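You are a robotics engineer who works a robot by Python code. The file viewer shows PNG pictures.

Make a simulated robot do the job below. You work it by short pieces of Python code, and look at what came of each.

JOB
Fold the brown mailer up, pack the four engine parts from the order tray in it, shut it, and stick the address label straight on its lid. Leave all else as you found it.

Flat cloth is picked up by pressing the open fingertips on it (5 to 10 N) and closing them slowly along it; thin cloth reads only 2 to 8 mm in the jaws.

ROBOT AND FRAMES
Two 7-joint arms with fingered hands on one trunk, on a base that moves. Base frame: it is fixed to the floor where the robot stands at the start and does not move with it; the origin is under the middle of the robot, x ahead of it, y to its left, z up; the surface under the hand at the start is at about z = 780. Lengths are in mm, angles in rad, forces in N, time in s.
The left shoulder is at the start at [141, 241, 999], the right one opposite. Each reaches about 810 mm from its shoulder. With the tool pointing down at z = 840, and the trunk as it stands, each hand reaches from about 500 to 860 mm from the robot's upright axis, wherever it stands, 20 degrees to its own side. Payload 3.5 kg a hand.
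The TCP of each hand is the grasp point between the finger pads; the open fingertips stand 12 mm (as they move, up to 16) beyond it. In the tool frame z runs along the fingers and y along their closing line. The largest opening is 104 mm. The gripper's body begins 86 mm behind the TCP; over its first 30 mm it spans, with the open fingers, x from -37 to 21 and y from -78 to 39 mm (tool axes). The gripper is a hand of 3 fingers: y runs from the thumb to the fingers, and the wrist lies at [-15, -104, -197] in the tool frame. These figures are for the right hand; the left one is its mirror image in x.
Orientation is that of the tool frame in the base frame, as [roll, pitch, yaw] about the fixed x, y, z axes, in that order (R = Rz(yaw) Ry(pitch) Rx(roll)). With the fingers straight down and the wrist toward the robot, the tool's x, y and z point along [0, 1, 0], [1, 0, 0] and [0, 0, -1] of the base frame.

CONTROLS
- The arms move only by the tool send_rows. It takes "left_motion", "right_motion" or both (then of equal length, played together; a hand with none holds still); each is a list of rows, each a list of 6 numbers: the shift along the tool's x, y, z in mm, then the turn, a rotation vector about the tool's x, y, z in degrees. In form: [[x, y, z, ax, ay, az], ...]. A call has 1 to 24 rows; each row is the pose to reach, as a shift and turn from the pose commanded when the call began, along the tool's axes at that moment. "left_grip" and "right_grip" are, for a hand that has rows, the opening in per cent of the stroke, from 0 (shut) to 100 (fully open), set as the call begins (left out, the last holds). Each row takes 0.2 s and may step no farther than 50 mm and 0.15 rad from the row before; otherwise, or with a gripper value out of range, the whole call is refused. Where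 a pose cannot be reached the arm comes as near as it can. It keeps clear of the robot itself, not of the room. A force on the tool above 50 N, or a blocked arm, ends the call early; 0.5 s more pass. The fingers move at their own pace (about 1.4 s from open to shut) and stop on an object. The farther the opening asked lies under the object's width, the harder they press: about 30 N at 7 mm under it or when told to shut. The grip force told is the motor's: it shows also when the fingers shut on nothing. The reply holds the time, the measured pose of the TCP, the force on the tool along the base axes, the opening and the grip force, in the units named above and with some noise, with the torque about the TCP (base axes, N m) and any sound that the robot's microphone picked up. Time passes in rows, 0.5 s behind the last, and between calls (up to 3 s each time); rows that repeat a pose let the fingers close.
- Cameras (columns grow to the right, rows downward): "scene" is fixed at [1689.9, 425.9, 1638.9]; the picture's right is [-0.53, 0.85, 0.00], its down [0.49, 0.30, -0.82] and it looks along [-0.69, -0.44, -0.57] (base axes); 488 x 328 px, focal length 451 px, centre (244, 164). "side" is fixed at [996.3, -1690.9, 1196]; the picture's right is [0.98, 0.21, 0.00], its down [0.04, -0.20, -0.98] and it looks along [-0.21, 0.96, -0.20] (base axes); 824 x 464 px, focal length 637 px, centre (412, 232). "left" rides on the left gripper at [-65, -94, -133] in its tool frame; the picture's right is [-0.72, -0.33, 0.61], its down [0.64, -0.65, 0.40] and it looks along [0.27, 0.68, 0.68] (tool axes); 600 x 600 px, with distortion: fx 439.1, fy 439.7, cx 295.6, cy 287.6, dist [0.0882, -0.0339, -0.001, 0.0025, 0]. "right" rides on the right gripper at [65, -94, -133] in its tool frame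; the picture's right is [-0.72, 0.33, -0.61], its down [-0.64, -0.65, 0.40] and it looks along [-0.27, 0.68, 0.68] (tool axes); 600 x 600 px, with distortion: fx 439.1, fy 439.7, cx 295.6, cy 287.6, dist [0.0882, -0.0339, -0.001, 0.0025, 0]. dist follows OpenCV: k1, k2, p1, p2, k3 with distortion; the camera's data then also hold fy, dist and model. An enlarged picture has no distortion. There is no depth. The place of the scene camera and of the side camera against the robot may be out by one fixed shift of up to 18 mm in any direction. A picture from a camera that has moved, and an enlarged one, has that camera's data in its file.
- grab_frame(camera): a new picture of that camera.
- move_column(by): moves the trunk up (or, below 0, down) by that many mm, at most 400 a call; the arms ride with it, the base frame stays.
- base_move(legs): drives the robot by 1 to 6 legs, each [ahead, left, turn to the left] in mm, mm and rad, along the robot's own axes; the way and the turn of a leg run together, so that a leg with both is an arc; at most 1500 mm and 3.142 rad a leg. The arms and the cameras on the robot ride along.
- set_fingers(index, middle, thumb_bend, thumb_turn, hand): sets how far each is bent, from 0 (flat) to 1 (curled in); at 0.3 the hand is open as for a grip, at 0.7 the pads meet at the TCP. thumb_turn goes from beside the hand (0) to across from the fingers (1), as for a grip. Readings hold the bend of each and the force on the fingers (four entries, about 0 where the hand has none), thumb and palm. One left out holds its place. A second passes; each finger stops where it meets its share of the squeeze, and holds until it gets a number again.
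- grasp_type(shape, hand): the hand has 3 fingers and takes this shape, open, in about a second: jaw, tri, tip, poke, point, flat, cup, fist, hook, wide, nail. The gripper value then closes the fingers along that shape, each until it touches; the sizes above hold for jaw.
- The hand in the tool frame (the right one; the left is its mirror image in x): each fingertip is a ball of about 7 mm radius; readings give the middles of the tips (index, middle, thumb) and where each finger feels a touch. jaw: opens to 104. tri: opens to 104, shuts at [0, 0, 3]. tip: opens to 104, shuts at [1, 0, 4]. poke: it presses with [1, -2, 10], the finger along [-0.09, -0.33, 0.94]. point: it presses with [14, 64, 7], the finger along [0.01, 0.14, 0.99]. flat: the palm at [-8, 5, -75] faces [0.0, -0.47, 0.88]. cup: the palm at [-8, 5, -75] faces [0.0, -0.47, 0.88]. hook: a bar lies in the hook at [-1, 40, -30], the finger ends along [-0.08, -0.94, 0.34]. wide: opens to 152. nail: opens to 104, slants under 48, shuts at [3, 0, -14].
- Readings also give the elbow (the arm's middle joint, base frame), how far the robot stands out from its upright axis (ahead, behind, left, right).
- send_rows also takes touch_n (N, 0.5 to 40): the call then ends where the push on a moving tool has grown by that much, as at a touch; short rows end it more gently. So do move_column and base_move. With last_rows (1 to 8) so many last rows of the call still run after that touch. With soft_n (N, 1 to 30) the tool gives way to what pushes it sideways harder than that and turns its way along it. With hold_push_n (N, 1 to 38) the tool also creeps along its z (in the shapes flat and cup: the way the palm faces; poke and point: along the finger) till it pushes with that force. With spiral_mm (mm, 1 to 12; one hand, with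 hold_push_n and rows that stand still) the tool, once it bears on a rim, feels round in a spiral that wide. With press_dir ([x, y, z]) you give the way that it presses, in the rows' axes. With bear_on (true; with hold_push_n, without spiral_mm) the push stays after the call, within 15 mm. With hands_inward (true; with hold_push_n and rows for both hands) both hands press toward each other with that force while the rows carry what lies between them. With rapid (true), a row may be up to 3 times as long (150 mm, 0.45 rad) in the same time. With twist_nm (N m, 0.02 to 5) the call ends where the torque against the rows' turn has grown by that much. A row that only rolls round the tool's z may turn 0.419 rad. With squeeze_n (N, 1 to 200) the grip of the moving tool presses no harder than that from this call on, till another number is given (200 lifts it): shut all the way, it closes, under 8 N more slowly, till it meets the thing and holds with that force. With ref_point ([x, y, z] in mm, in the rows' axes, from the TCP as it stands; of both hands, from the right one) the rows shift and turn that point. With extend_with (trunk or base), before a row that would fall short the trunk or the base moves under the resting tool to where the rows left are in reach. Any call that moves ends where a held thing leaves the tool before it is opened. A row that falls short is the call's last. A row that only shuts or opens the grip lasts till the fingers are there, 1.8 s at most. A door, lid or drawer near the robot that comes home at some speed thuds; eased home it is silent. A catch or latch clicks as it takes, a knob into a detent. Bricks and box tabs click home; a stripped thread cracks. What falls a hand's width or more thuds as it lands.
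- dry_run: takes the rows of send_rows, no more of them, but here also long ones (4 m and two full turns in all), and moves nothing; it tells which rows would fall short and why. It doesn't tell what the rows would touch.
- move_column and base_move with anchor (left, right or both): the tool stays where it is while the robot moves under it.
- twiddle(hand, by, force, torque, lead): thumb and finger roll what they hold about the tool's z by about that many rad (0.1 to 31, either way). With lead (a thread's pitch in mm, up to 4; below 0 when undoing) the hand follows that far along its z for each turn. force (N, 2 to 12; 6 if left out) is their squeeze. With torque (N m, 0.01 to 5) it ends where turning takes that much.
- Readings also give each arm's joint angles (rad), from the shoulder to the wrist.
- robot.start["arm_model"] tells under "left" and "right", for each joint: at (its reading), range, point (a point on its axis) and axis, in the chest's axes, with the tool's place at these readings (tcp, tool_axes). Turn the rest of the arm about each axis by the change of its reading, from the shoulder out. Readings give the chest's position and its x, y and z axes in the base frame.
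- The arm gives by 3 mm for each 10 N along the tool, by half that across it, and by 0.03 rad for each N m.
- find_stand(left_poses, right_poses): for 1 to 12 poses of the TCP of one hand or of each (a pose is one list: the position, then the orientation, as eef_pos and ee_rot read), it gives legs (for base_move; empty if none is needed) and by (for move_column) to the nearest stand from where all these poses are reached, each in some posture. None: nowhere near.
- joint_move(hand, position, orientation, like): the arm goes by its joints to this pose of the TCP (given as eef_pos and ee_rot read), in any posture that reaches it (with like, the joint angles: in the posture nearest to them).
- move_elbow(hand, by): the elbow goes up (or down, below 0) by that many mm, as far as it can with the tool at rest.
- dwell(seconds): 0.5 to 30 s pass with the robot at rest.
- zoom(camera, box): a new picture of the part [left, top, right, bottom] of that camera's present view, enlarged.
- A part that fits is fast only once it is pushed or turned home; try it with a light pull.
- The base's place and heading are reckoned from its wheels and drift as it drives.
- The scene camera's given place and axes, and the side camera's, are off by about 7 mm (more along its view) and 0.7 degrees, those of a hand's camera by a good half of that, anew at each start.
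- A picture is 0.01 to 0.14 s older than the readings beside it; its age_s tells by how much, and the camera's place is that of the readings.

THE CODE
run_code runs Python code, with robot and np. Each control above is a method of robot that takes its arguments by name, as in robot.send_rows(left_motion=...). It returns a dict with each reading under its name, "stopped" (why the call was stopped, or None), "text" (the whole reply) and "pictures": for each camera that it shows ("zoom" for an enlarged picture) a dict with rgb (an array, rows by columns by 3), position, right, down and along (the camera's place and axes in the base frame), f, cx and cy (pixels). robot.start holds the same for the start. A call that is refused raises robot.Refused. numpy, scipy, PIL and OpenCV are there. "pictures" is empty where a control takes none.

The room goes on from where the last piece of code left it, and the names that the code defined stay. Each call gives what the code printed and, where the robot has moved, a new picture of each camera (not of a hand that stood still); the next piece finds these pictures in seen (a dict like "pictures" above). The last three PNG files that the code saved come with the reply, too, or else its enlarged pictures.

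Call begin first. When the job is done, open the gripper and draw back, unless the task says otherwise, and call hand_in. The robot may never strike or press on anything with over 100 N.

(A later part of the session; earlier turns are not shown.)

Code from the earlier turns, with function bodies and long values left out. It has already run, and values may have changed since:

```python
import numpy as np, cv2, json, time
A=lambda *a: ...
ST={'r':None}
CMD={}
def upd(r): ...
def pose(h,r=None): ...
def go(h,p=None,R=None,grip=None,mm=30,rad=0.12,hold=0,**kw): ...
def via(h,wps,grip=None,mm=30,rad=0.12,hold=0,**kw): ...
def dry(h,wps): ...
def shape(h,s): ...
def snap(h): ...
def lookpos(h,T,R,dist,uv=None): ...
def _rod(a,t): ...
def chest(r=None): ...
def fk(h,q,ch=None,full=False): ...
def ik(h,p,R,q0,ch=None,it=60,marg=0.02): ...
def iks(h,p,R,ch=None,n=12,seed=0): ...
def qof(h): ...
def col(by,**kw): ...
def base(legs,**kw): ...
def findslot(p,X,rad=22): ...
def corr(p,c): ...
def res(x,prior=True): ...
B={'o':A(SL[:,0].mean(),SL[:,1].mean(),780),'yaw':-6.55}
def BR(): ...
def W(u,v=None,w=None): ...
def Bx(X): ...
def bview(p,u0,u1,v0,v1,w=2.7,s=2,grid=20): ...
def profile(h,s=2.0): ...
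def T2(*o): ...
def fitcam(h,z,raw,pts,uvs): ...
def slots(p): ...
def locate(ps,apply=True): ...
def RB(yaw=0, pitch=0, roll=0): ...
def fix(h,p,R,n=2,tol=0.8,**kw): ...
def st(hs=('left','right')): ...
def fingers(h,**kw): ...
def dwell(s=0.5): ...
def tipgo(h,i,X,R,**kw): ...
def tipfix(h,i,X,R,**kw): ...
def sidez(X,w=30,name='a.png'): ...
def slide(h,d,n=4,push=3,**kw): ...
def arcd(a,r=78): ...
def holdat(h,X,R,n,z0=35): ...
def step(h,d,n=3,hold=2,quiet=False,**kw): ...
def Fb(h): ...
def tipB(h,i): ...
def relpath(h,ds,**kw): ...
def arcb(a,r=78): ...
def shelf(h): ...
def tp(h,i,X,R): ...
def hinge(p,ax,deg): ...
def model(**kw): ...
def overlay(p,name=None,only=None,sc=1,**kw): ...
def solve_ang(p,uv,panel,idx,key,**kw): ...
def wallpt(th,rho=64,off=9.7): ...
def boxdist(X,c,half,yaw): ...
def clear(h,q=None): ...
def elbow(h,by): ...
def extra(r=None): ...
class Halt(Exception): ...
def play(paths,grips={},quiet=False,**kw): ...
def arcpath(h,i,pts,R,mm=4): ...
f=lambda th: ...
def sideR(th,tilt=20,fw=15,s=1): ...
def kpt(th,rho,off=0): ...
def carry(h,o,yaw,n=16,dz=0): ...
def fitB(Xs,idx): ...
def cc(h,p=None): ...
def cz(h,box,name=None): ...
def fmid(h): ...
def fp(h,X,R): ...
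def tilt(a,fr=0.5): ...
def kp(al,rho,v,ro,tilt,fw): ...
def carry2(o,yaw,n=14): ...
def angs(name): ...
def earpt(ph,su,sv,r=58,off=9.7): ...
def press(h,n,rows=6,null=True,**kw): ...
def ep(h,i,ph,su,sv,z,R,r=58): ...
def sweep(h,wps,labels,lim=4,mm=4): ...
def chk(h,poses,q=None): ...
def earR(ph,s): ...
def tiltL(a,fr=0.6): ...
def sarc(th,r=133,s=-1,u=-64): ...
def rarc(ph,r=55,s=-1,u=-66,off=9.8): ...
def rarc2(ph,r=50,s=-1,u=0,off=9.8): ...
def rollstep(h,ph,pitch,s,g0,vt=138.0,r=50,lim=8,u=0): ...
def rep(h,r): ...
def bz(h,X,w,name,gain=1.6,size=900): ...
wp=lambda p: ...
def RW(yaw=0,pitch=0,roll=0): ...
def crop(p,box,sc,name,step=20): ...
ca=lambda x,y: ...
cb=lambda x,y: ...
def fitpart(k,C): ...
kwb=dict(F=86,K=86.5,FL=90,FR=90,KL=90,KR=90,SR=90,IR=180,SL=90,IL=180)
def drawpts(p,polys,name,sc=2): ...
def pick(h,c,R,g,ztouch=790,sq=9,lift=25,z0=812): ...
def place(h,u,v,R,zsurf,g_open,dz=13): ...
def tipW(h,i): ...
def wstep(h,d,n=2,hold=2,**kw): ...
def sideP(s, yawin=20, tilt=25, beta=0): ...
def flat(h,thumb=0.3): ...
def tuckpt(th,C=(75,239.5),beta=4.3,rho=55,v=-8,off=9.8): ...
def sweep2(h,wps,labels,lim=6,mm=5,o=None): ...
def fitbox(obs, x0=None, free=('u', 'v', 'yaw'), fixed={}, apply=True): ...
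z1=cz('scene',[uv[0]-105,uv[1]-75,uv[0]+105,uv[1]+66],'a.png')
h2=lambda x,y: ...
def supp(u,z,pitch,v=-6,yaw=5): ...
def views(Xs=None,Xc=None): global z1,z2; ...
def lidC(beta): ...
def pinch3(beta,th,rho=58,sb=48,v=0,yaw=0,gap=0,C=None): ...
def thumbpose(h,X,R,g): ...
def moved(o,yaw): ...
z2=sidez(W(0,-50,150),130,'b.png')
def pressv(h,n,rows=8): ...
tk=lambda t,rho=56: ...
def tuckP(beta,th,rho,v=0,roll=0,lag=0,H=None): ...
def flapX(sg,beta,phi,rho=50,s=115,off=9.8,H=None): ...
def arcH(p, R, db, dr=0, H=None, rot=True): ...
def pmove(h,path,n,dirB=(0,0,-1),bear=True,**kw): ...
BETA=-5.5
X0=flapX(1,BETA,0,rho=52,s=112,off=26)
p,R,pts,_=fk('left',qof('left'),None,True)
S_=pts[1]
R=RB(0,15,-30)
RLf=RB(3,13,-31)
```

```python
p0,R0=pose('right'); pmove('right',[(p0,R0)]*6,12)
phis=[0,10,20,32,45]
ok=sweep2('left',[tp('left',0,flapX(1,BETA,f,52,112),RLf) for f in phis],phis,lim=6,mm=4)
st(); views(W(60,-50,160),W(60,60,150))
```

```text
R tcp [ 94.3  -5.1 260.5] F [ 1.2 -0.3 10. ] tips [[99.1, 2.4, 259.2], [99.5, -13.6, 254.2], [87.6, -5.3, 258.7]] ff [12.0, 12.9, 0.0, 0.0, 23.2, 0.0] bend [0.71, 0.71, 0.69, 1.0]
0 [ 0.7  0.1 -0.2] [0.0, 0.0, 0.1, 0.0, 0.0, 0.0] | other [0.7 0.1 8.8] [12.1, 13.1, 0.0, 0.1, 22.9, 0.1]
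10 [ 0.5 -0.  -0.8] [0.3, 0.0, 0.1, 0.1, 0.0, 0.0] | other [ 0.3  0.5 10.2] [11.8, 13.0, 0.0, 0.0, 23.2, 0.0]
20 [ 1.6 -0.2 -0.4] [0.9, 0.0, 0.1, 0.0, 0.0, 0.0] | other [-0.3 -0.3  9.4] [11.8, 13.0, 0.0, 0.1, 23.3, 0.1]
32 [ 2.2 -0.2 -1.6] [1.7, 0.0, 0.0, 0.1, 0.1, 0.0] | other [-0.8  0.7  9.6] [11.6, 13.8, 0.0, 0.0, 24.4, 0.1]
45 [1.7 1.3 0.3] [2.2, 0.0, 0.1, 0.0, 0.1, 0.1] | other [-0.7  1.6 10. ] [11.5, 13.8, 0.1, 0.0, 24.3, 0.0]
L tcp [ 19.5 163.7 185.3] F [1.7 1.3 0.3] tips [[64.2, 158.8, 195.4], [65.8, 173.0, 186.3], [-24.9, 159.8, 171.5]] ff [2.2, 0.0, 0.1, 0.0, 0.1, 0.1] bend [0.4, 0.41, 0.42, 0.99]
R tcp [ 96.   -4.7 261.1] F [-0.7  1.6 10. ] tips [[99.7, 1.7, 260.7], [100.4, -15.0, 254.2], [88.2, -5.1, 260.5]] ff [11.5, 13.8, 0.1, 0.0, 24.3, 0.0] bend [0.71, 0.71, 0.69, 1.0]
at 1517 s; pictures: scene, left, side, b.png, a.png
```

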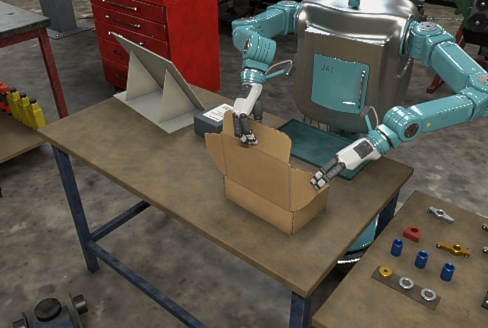

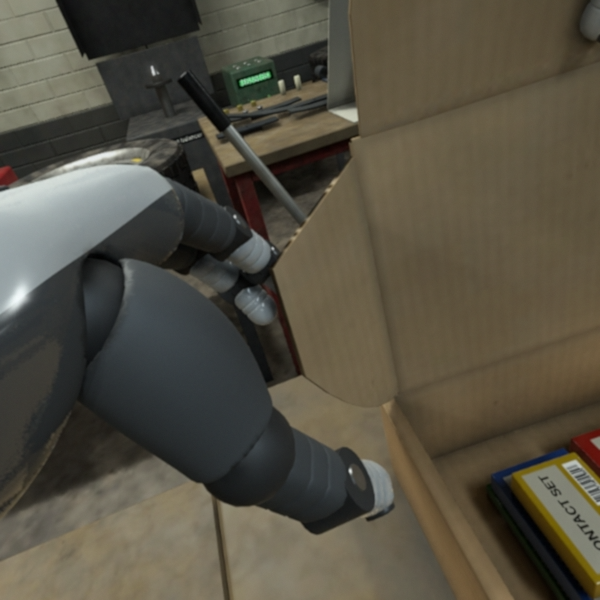

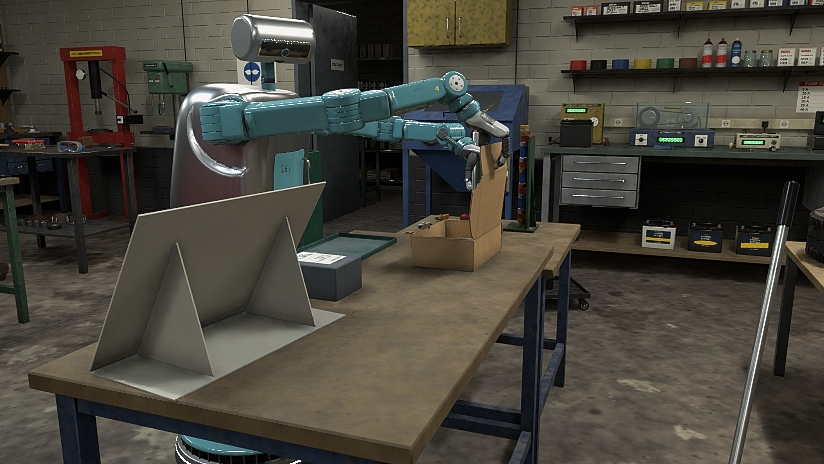

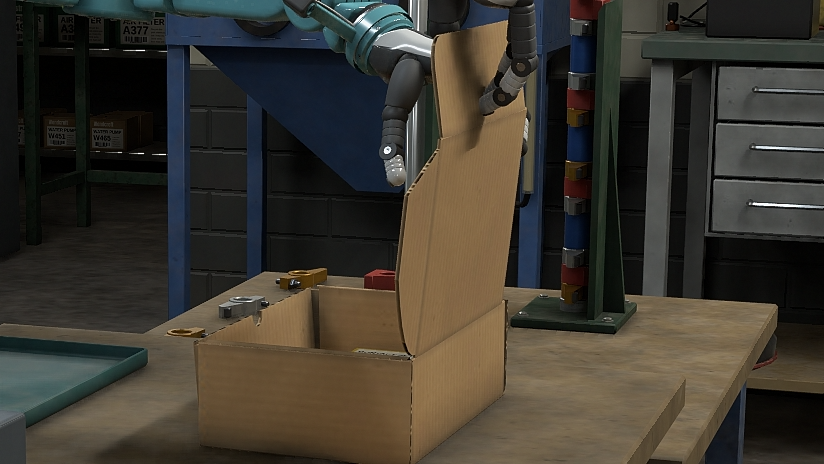

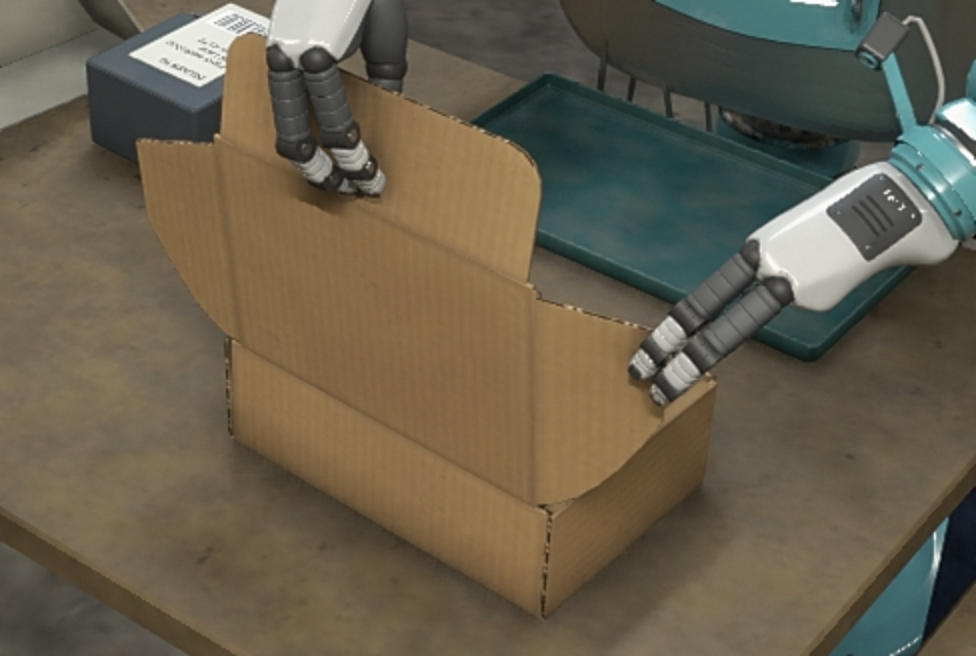

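```python
phis=[57,69,80,90]
ok=sweep2('left',[tp('left',0,flapX(1,BETA,f,52,112),RLf) for f in phis],phis,lim=6,mm=4)
st(); views(W(60,-50,160),W(60,60,150))
pl=cc('left'); overlay(pl,'c.png',sc=1.5,only=['LID','DL','SL','IL'],**kwb,LID=-4.5,TK=16,DL=90,DR=0)
```

```text
57 [1.8 2.9 0. ] [2.4, 0.0, 0.0, 0.1, 0.0, 0.1] | other [-0.3  0.3  9.3] [11.6, 14.0, 0.0, 0.0, 24.5, 0.0]
69 [0.7 2.4 0.7] [2.2, 0.0, 0.1, 0.1, 0.0, 0.0] | other [-0.3  0.4 10.4] [12.1, 13.3, 0.0, 0.0, 24.0, 0.0]
80 [-0.1  2.   0.5] [2.2, 0.1, 0.0, 0.0, 0.1, 0.1] | other [-0.5  0.7  9.8] [12.3, 13.4, 0.0, 0.0, 24.0, 0.0]
90 [ 0.   1.8 -1. ] [1.8, 0.1, 0.0, 0.0, 0.1, 0.0] | other [ 0.6 -0.3  8.8] [13.9, 12.7, 0.1, 0.0, 24.7, 0.0]
L tcp [ -2.  129.5 186.5] F [ 0.   1.8 -1. ] tips [[43.2, 124.0, 195.7], [44.3, 138.7, 187.2], [-46.5, 125.6, 173.0]] ff [1.8, 0.1, 0.0, 0.0, 0.1, 0.0] bend [0.4, 0.41, 0.42, 0.99]
R tcp [ 95.   -4.5 259.5] F [ 0.6 -0.3  8.8] tips [[98.4, 4.9, 259.5], [99.3, -15.0, 253.1], [87.2, -5.0, 258.9]] ff [13.9, 12.7, 0.1, 0.0, 24.7, 0.0] bend [0.71, 0.71, 0.69, 1.0]
at 1522 s; pictures: scene, left, side, b.png, a.png, c.png
```

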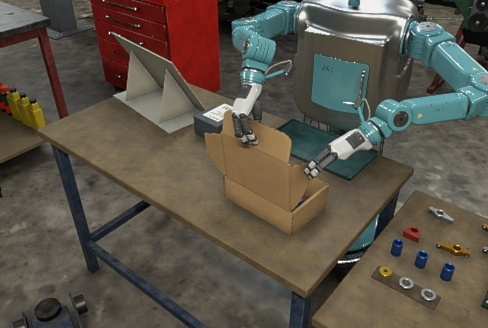

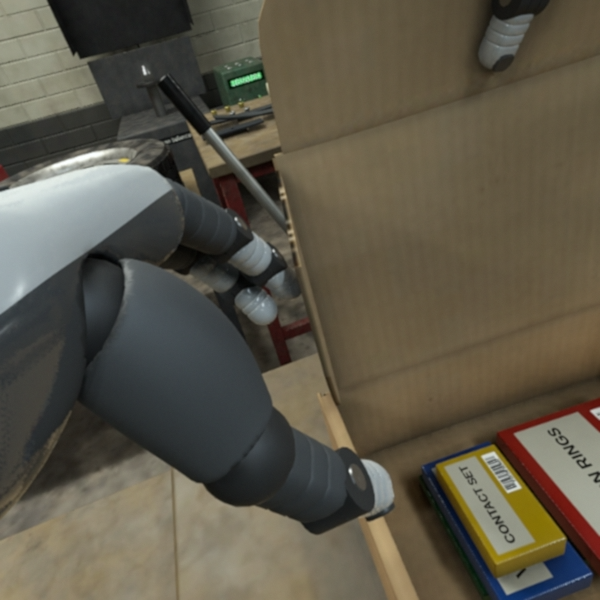

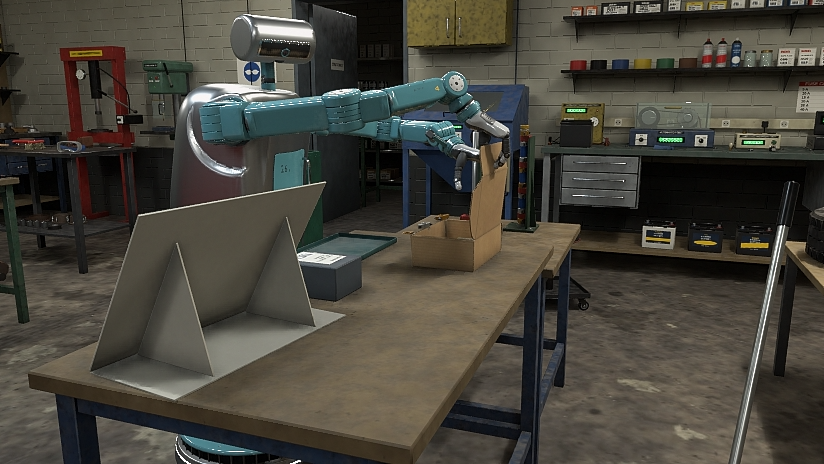

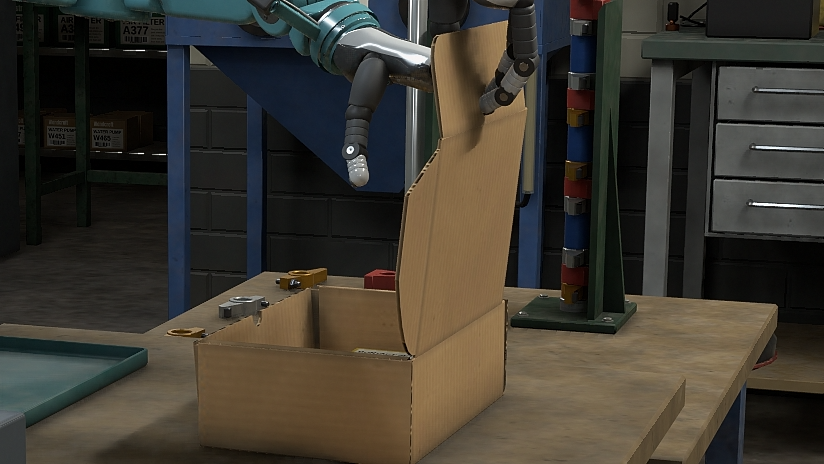

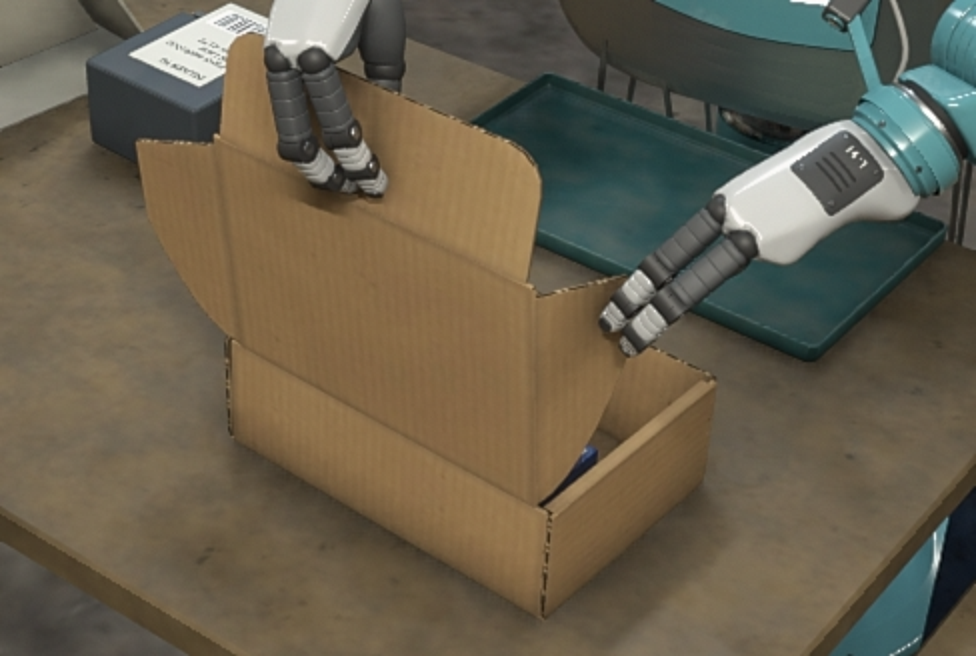

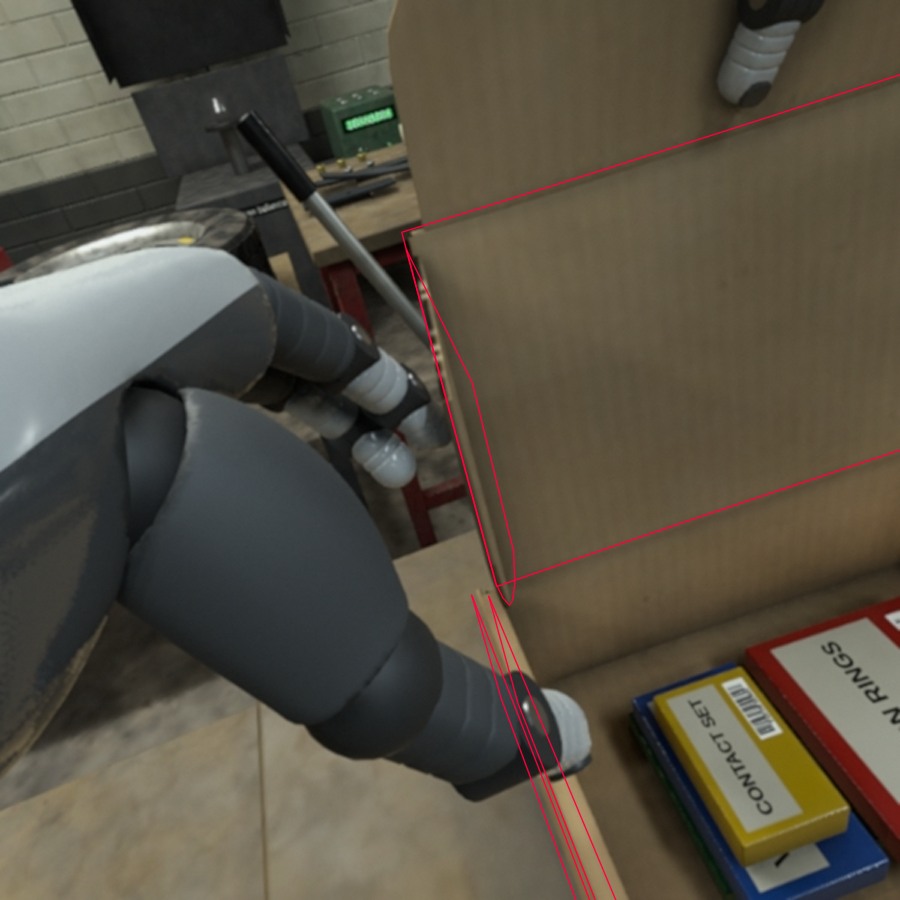

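```python
phis=[96,101]
ok=sweep2('left',[tp('left',0,flapX(1,BETA,f,52,112),RLf) for f in phis],phis,lim=6,mm=3)
dwell(1.5); print(ST['r']['left_finger forces'],tipB('left',0))
pl=cc('left'); overlay(pl,'c.png',sc=1.5,only=['LID','DL','SL','IL'],**kwb,LID=-4.5,TK=16,DL=95,DR=0)
phis=[95,90,85,80,75,70,62]
for f in phis:
    tipgo('left',0,flapX(1,BETA,f,52,112),RLf,mm=3,hold=1,quiet=True); print(f,tipB('left',0),ST['r']['left_finger forces'][0])
pl2=cc('left'); overlay(pl2,'d.png',sc=1.5,only=['LID','DL','SL','IL'],**kwb,LID=-4.5,TK=16,DL=75,DR=0)
```

```text
96 [1.2 1.9 0.4] [2.2, 0.1, 0.0, 0.0, 0.0, 0.1] | other [0.4 0.9 8.8] [12.4, 13.9, 0.1, 0.1, 24.8, 0.0]
101 [0.6 1.3 0.3] [1.8, 0.0, 0.0, 0.0, 0.0, 0.0] | other [0.4 0.8 8.2] [11.2, 14.4, 0.1, 0.0, 23.9, 0.1]
[1.6, 0.0, 0.1, 0.0, 0.0, 0.0] [ 40.5 115.  194.6]
95 [ 43.9 120.  193.8] 1.5
90 [ 42.1 124.2 198.6] 0.7
85 [ 42.6 129.7 194.4] 0.5
80 [ 43.8 134.8 196.4] 0.4
75 [ 48.7 137.  195.2] 0.4
70 [ 49.7 140.7 194.9] 0.0
62 [ 52.8 147.7 193.4] 0.0
at 1532 s; pictures: scene, left, side, c.png, d.png
```

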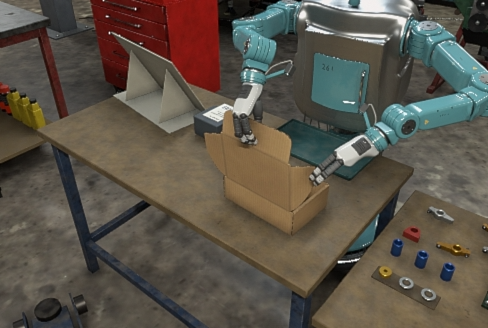

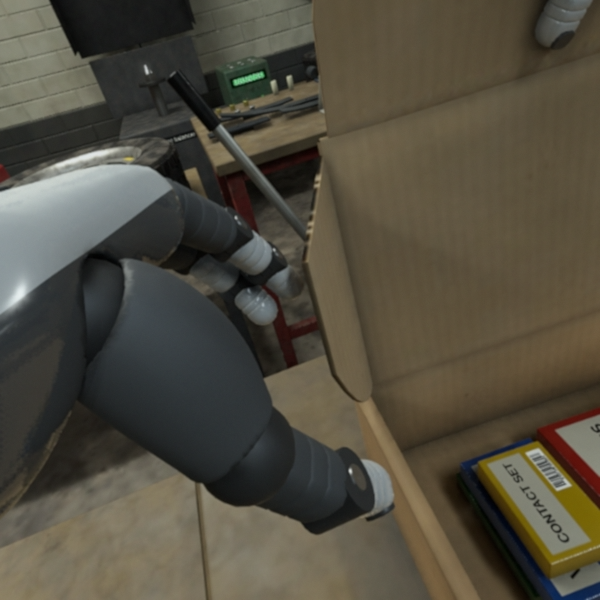

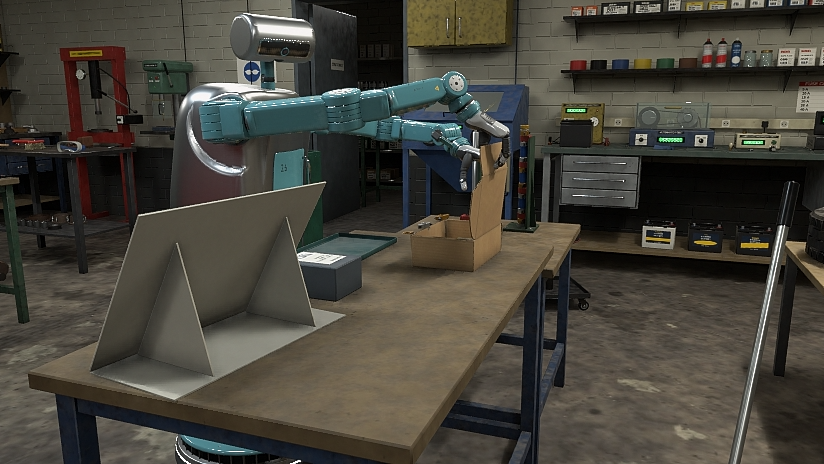

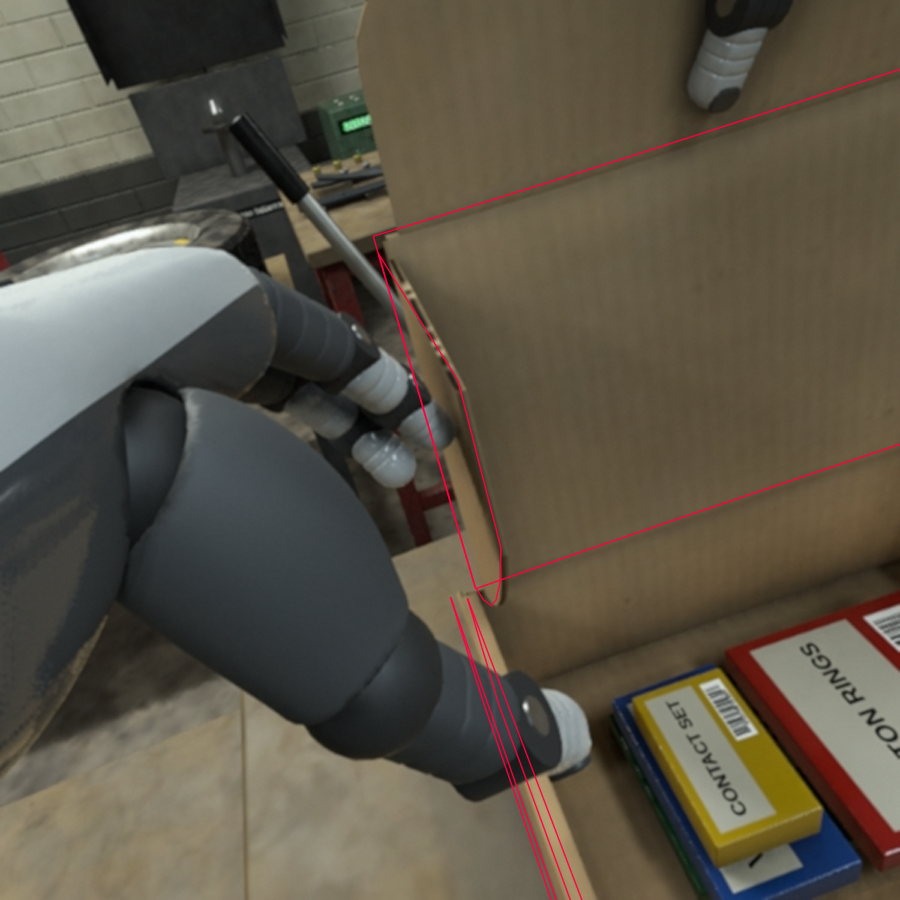

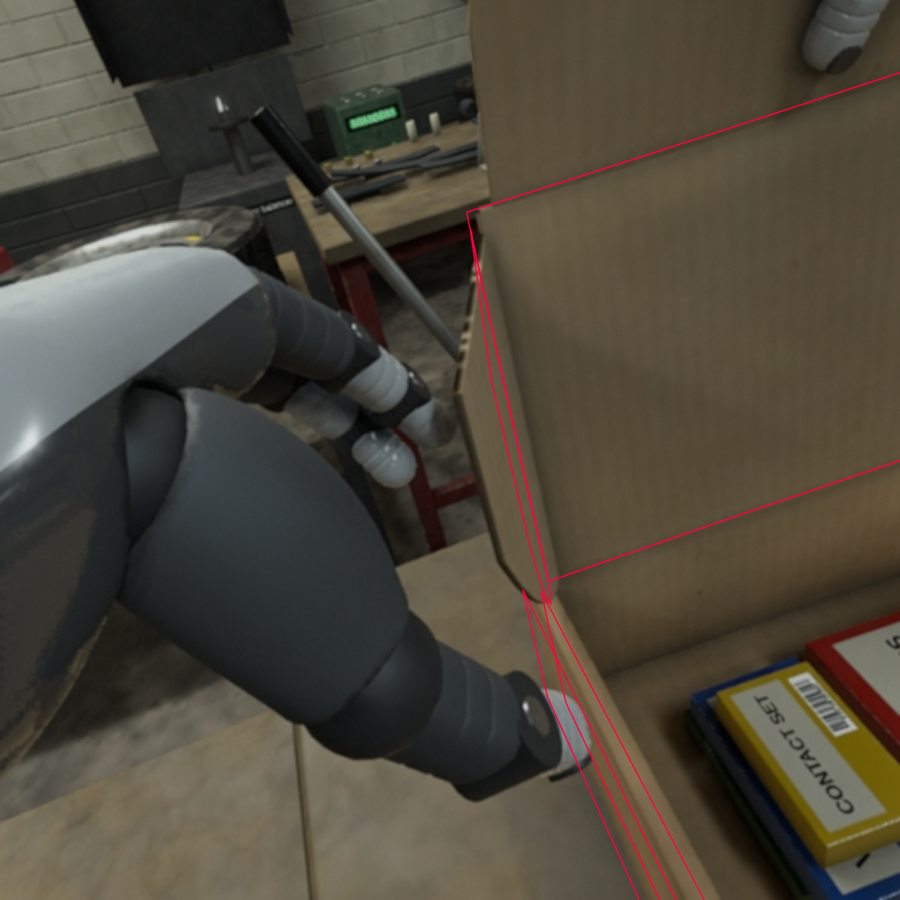

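```python
p,R=pose('left'); via('left',[(p+BR()@A(-15,45,15),R),(W(-90,230,250),RB(-5,20,-25))],mm=15,quiet=True)
p0,R0=pose('right')
path=[]
for k in np.r_[np.linspace(0.1,1,10),1,1]:
    p,R=arcH(p0,R0,10*k); p[2]=p0[2]; path.append((p,R))
pmove('right',path,4,bear=False)
r=upd(robot.send_rows(right_motion=[[0]*6]*5,right_grip=50,squeeze_n=200)); extra(r); rep('right',r); CMD.clear()
views(W(60,-50,160),W(60,0,150))
```

```text
R tcp [ 63.2  -4.9 259.8] F [ 0.4 -0.7  2.3] tips [[67.5, -0.2, 258.7], [68.7, -15.4, 254.6], [55.7, -6.7, 256.0]] ff [11.0, 13.6, 0.0, 0.1, 23.7, 0.1] bend [0.71, 0.71, 0.68, 1.0]
None 51.6 0.1 [0.0, 0.0, 0.1, 0.0, 0.0, 0.0] None [ 0.1  0.1 -0.1] [ 96.8   3.1 262.9] [ 30.7  -5.7 252.4] []
at 1540 s; pictures: scene, right, left, side, b.png, a.png
```

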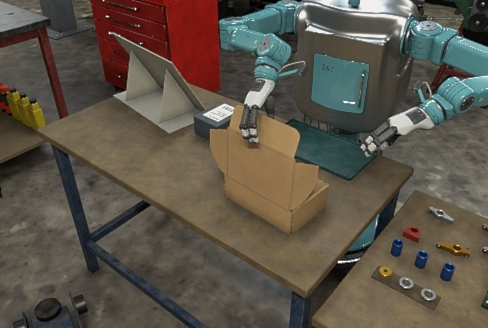

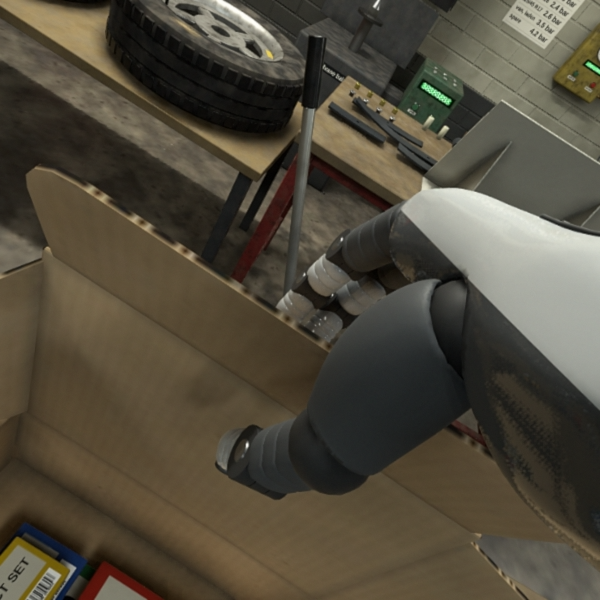

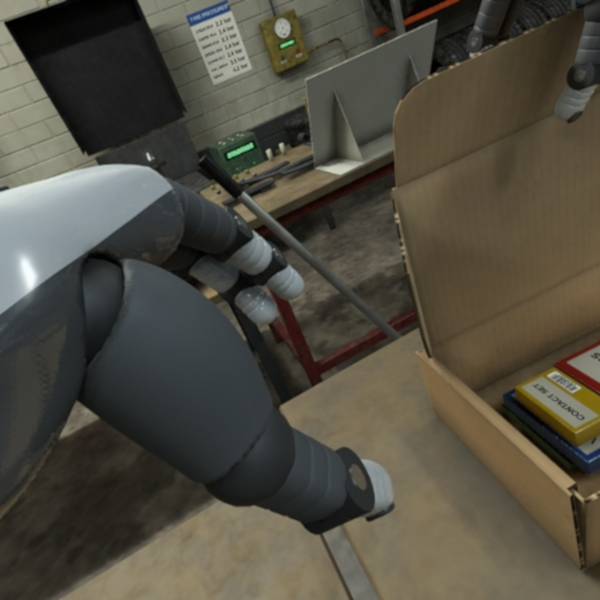

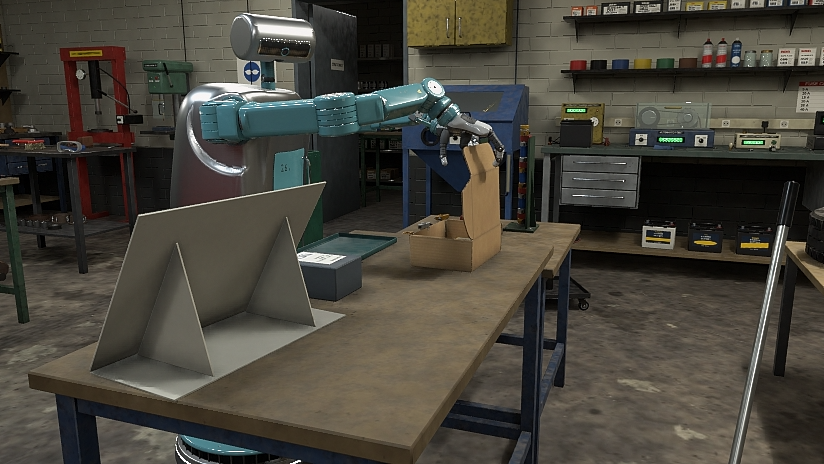

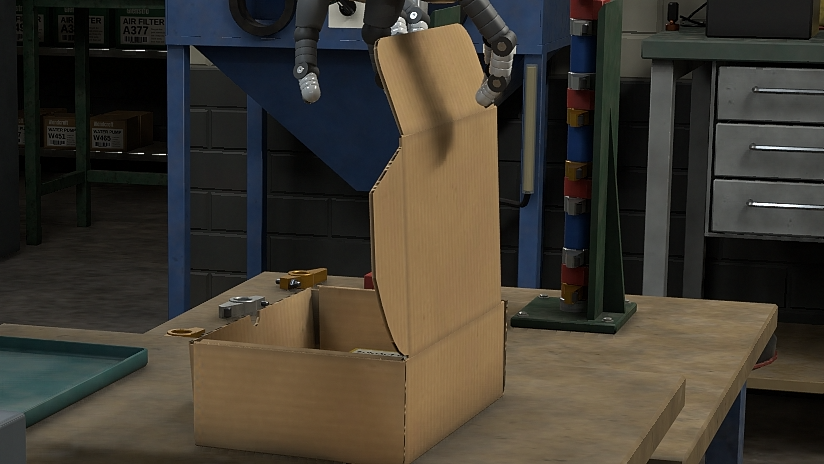

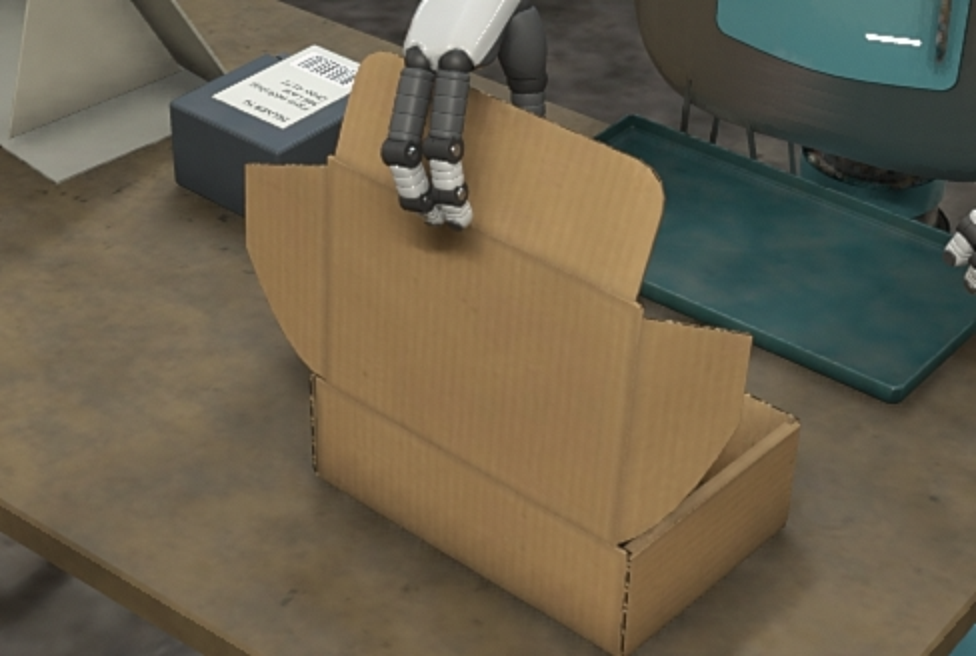

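```python
p,R=pose('right')
t=np.radians(25)
p1=p+BR()@A(-85*np.sin(t),0,85*np.cos(t))
RRf=RB(-3,13,31)
wps=[(p1,R),(W(0,-110,340),RB(0,15,20)),(W(-10,-215,270),RB(0,15,28))]
chk('right',wps)
via('right',wps,grip=52,mm=15,hold=1)
views(W(60,-50,150),W(60,0,125))
```

```text
err 0.2 q [1.93, 0.2, -1.37, 1.34, 1.0, -1.37, 1.34] marg 0.6 {'table': 341, 'tray': 308, 'disp': 283, 'board': 264}
  err 0.0 q [1.88, 0.62, -1.34, 1.87, 0.91, -1.37, 1.51] marg 0.63 {'table': 336, 'tray': 308, 'disp': 274, 'board': 181}
  err 0.0 q [1.64, 1.07, -1.32, 2.12, 0.85, -1.02, 1.48] marg 0.39 {'table': 310, 'tray': 308, 'disp': 245, 'board': 168}
R tcp [ -13.2 -214.5  269.3] F [ 0.5 -0.   0.2] tips [[19.8, -207.2, 276.9], [21.8, -222.7, 269.9], [-46.7, -212.9, 257.4]] ff [0.0, 0.1, 0.0, 0.0, 0.1, 0.0] bend [0.5, 0.49, 0.5, 1.0]
at 1545 s; pictures: scene, right, side, b.png, a.png
```

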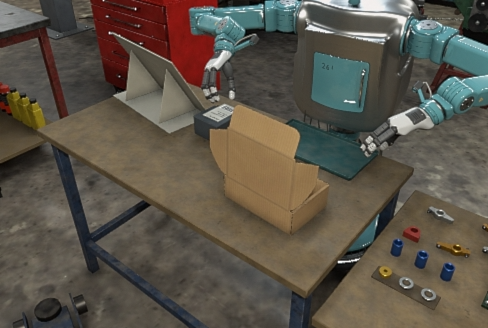

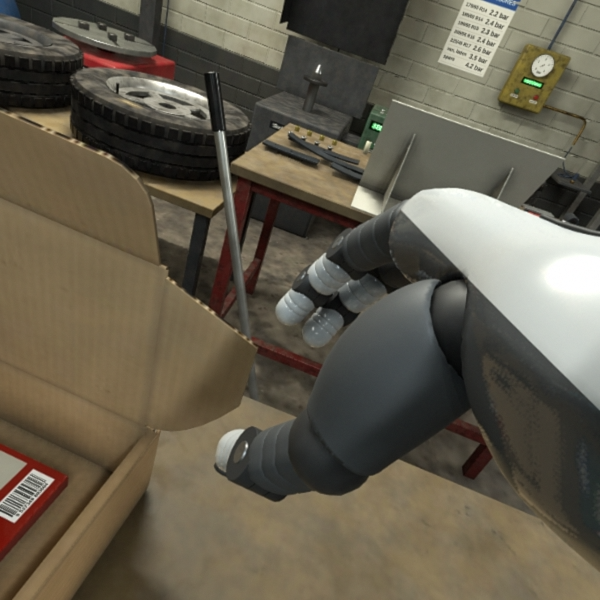

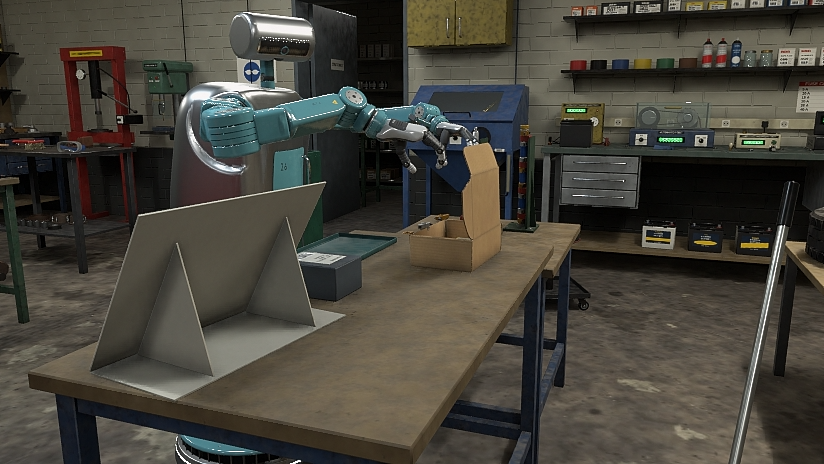

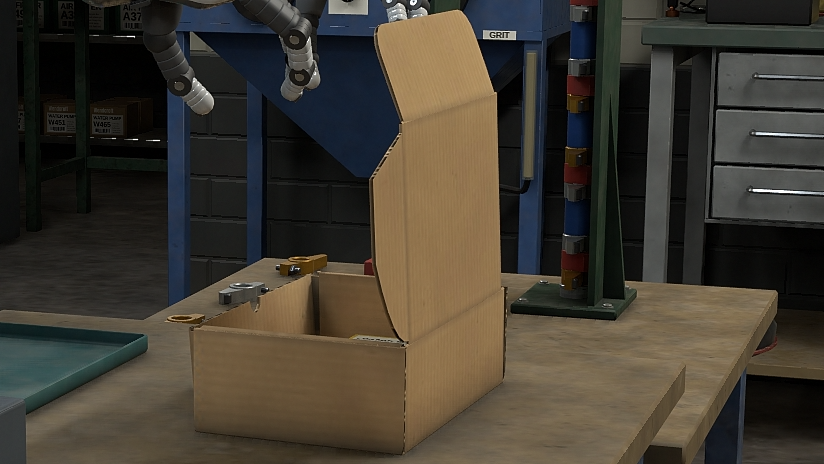

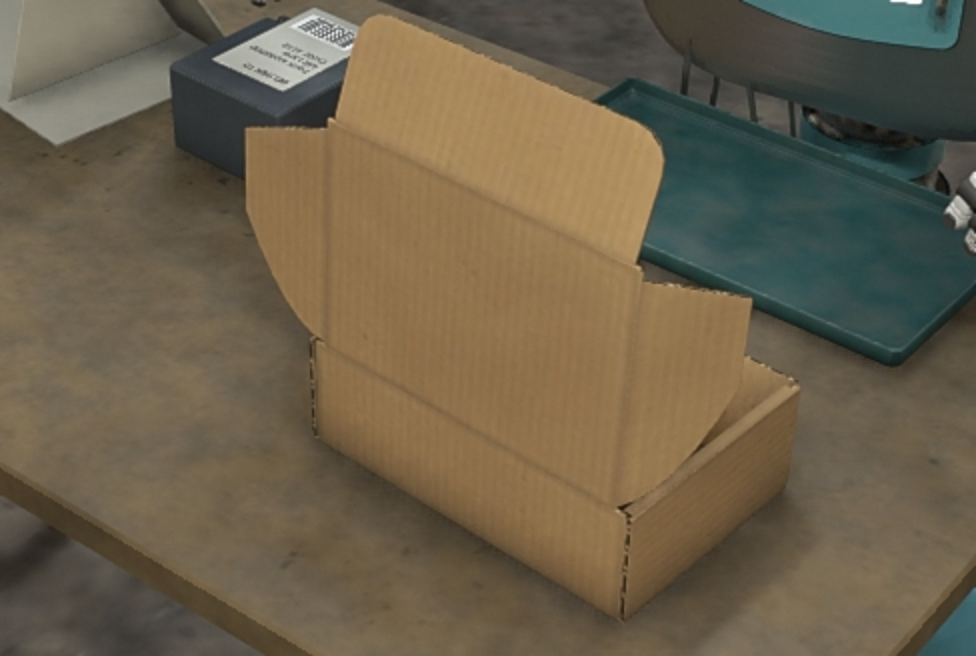

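```python
M=model(**kwb,LID=0,TK=0); print(np.round(M['TK'],1).tolist())
obs=[(z2,(195,430),None,(-84.8,-129,0)),(z2,(403,454),None,(84.8,-129,0)),(z2,(503,381),None,(84.8,129,0)),(z2,(401,123),'LID',1),(z2,(371,178),'DR',6),(z2,(497,92),'LID',2),
(z1,h2(316,436),None,(84.8,-129,0)),(z1,h2(623,621),None,(84.8,129,0)),(z1,h2(786,483),None,(-84.8,129,0)),(z1,h2(329,118),'LID',1),(z1,h2(643,267),'LID',2),(z1,h2(246,128),'DR',6),(z1,h2(751,298),'DL',6)]
d=fitbox(obs,free=('u','v','yaw','LID','DL','DR'),x0={'DL':50})
print(B)
overlay(z2,'b.png',**kwb,LID=d['LID'],TK=18,DL=d['DL'],DR=d['DR'])
overlay(z1,'a.png',sc=2,**kwb,LID=d['LID'],TK=18,DL=d['DL'],DR=d['DR'])
```

```text
[[86.2, -110.0, 241.3], [87.2, -110.0, 297.3], [87.4, -104.0, 310.3], [87.5, -92.0, 315.3], [87.5, 92.0, 315.3], [87.4, 104.0, 310.3], [87.2, 110.0, 297.3], [86.2, 110.0, 241.3]]
{'u': -2.1, 'v': -2.0, 'yaw': -0.7, 'LID': 4.0, 'DL': 63.2, 'DR': -0.6} res [-3.8, 2.6, 0.4, 2.3, 1.1, 0.0, 1.0, 0.6, 0.5, 0.0, -1.8, 0.9, -1.9, 0.8, 0.7, 2.6, 1.8, 2.3, -0.0, 0.9, -0.4, 1.8, 0.3, -1.7, 0.6, -0.6]
{'o': array([759.7, -19.1, 780. ]), 'yaw': -11.799999999999999}
at 1545 s; pictures: b.png, a.png
```

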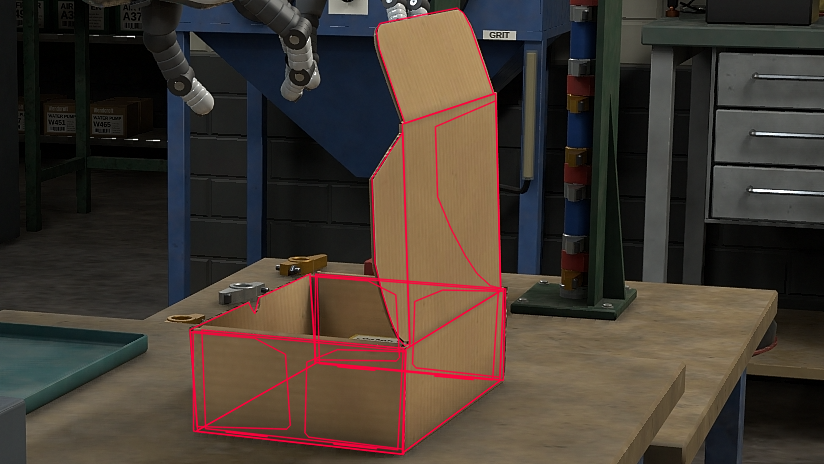

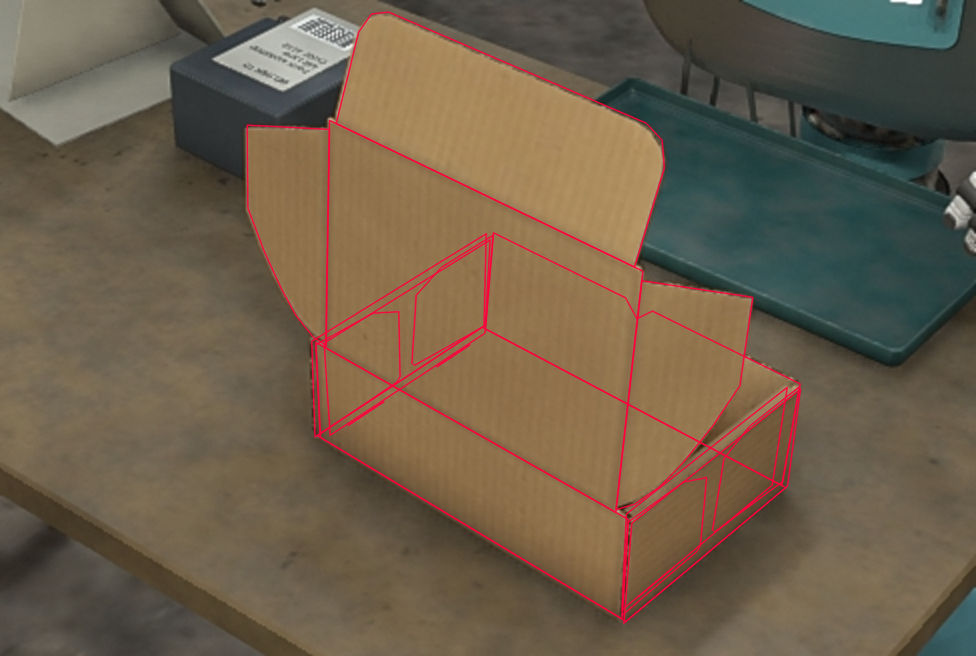

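```python
wps=[(W(-50,130,345),RB(0,22,-18)),tuckP(3,18,105,0,-15,0),tuckP(3,18,20,0,-15,0),tuckP(-5.5,18,20,0,-15,0)]
chk('left',wps); 
CMD.clear(); dry('left',wps)
```

```text
err 0.0 q [1.81, 0.95, -1.31, 1.93, 1.13, -0.94, 0.99] marg 0.58 {'table': 350, 'tray': 317, 'disp': 587, 'board': 718}
  err 0.0 q [1.86, 0.43, -1.38, 1.55, 0.95, -1.03, 1.12] marg 0.83 {'table': 348, 'tray': 313, 'disp': 482, 'board': 579}
  err 0.2 q [1.72, 0.39, -1.44, 1.44, 0.82, -0.88, 1.14] marg 0.79 {'table': 315, 'tray': 299, 'disp': 434, 'board': 563}
  err 0.0 q [1.79, 0.24, -1.46, 1.1, 1.14, -0.89, 0.87] marg 0.64 {'table': 329, 'tray': 303, 'disp': 451, 'board': 568}
every row is in reach
left fingertips at the last pose, as now bent (base frame): [[891.0, -55.0, 1050.0], [895.0, -40.0, 1046.0], [804.0, -31.0, 1030.0]]
at 1545 s; pictures: scene, side
```

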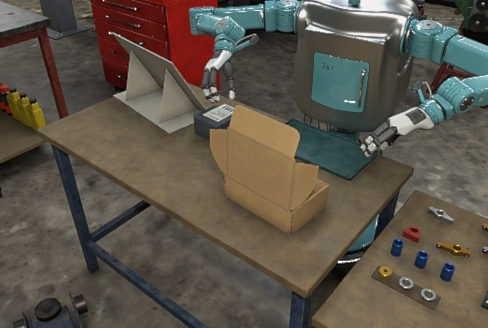

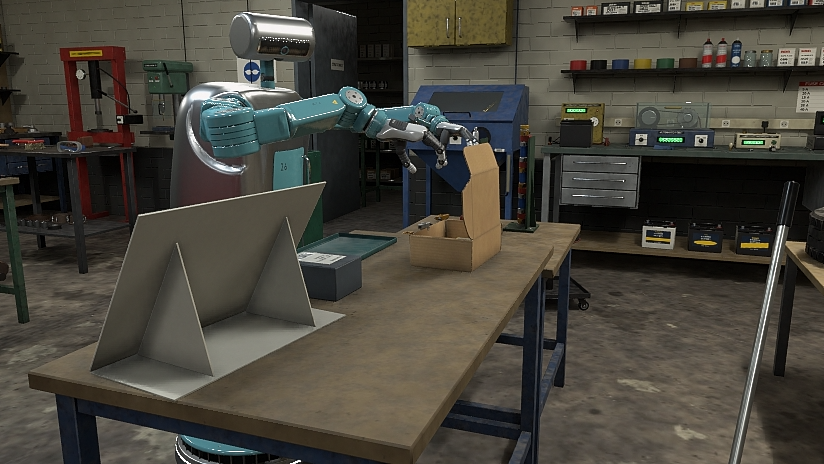

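```python
via('left',wps[:2],grip=45,mm=20,hold=1,quiet=True)
go('left',*wps[2],mm=5,touch_n=2)
r=upd(robot.send_rows(left_motion=[[0]*6]*6,left_grip=0,squeeze_n=24)); extra(r); rep('left',r); CMD.clear()
p0,R0=pose('left'); pmove('left',[(p0,R0)]*6,9)
views(W(60,-50,160),W(60,0,150))
```

```text
L tcp [ 65.5   0.1 265.2] F [-0.5 -0.4 -0.3] tips [[94.6, -6.8, 274.2], [95.5, 9.7, 269.8], [37.1, -0.4, 251.4]] ff [0.1, 0.0, 0.1, 0.0, 0.0, 0.1] bend [0.52, 0.52, 0.53, 1.0]
None 0.0 23.8 [13.9, 8.5, 0.0, 0.0, 21.8, 0.0] [[-1.9, 2.0, 3.6], [9.6, 2.1, 3.5], [0.5, -1.7, 3.2]] [-0.8  0.1  0.2] [ 71.7  -3.  264.8] [ 61.    0.1 260.2] []
L tcp [ 66.5   2.3 261.9] F [-0.2  2.8  8. ] tips [[71.9, -9.0, 263.6], [74.2, 11.1, 259.5], [60.6, -0.8, 257.5]] ff [17.3, 10.3, 0.0, 0.0, 24.8, 0.0] bend [0.71, 0.71, 0.71, 1.0]
at 1558 s; pictures: scene, left, side, b.png, a.png
```

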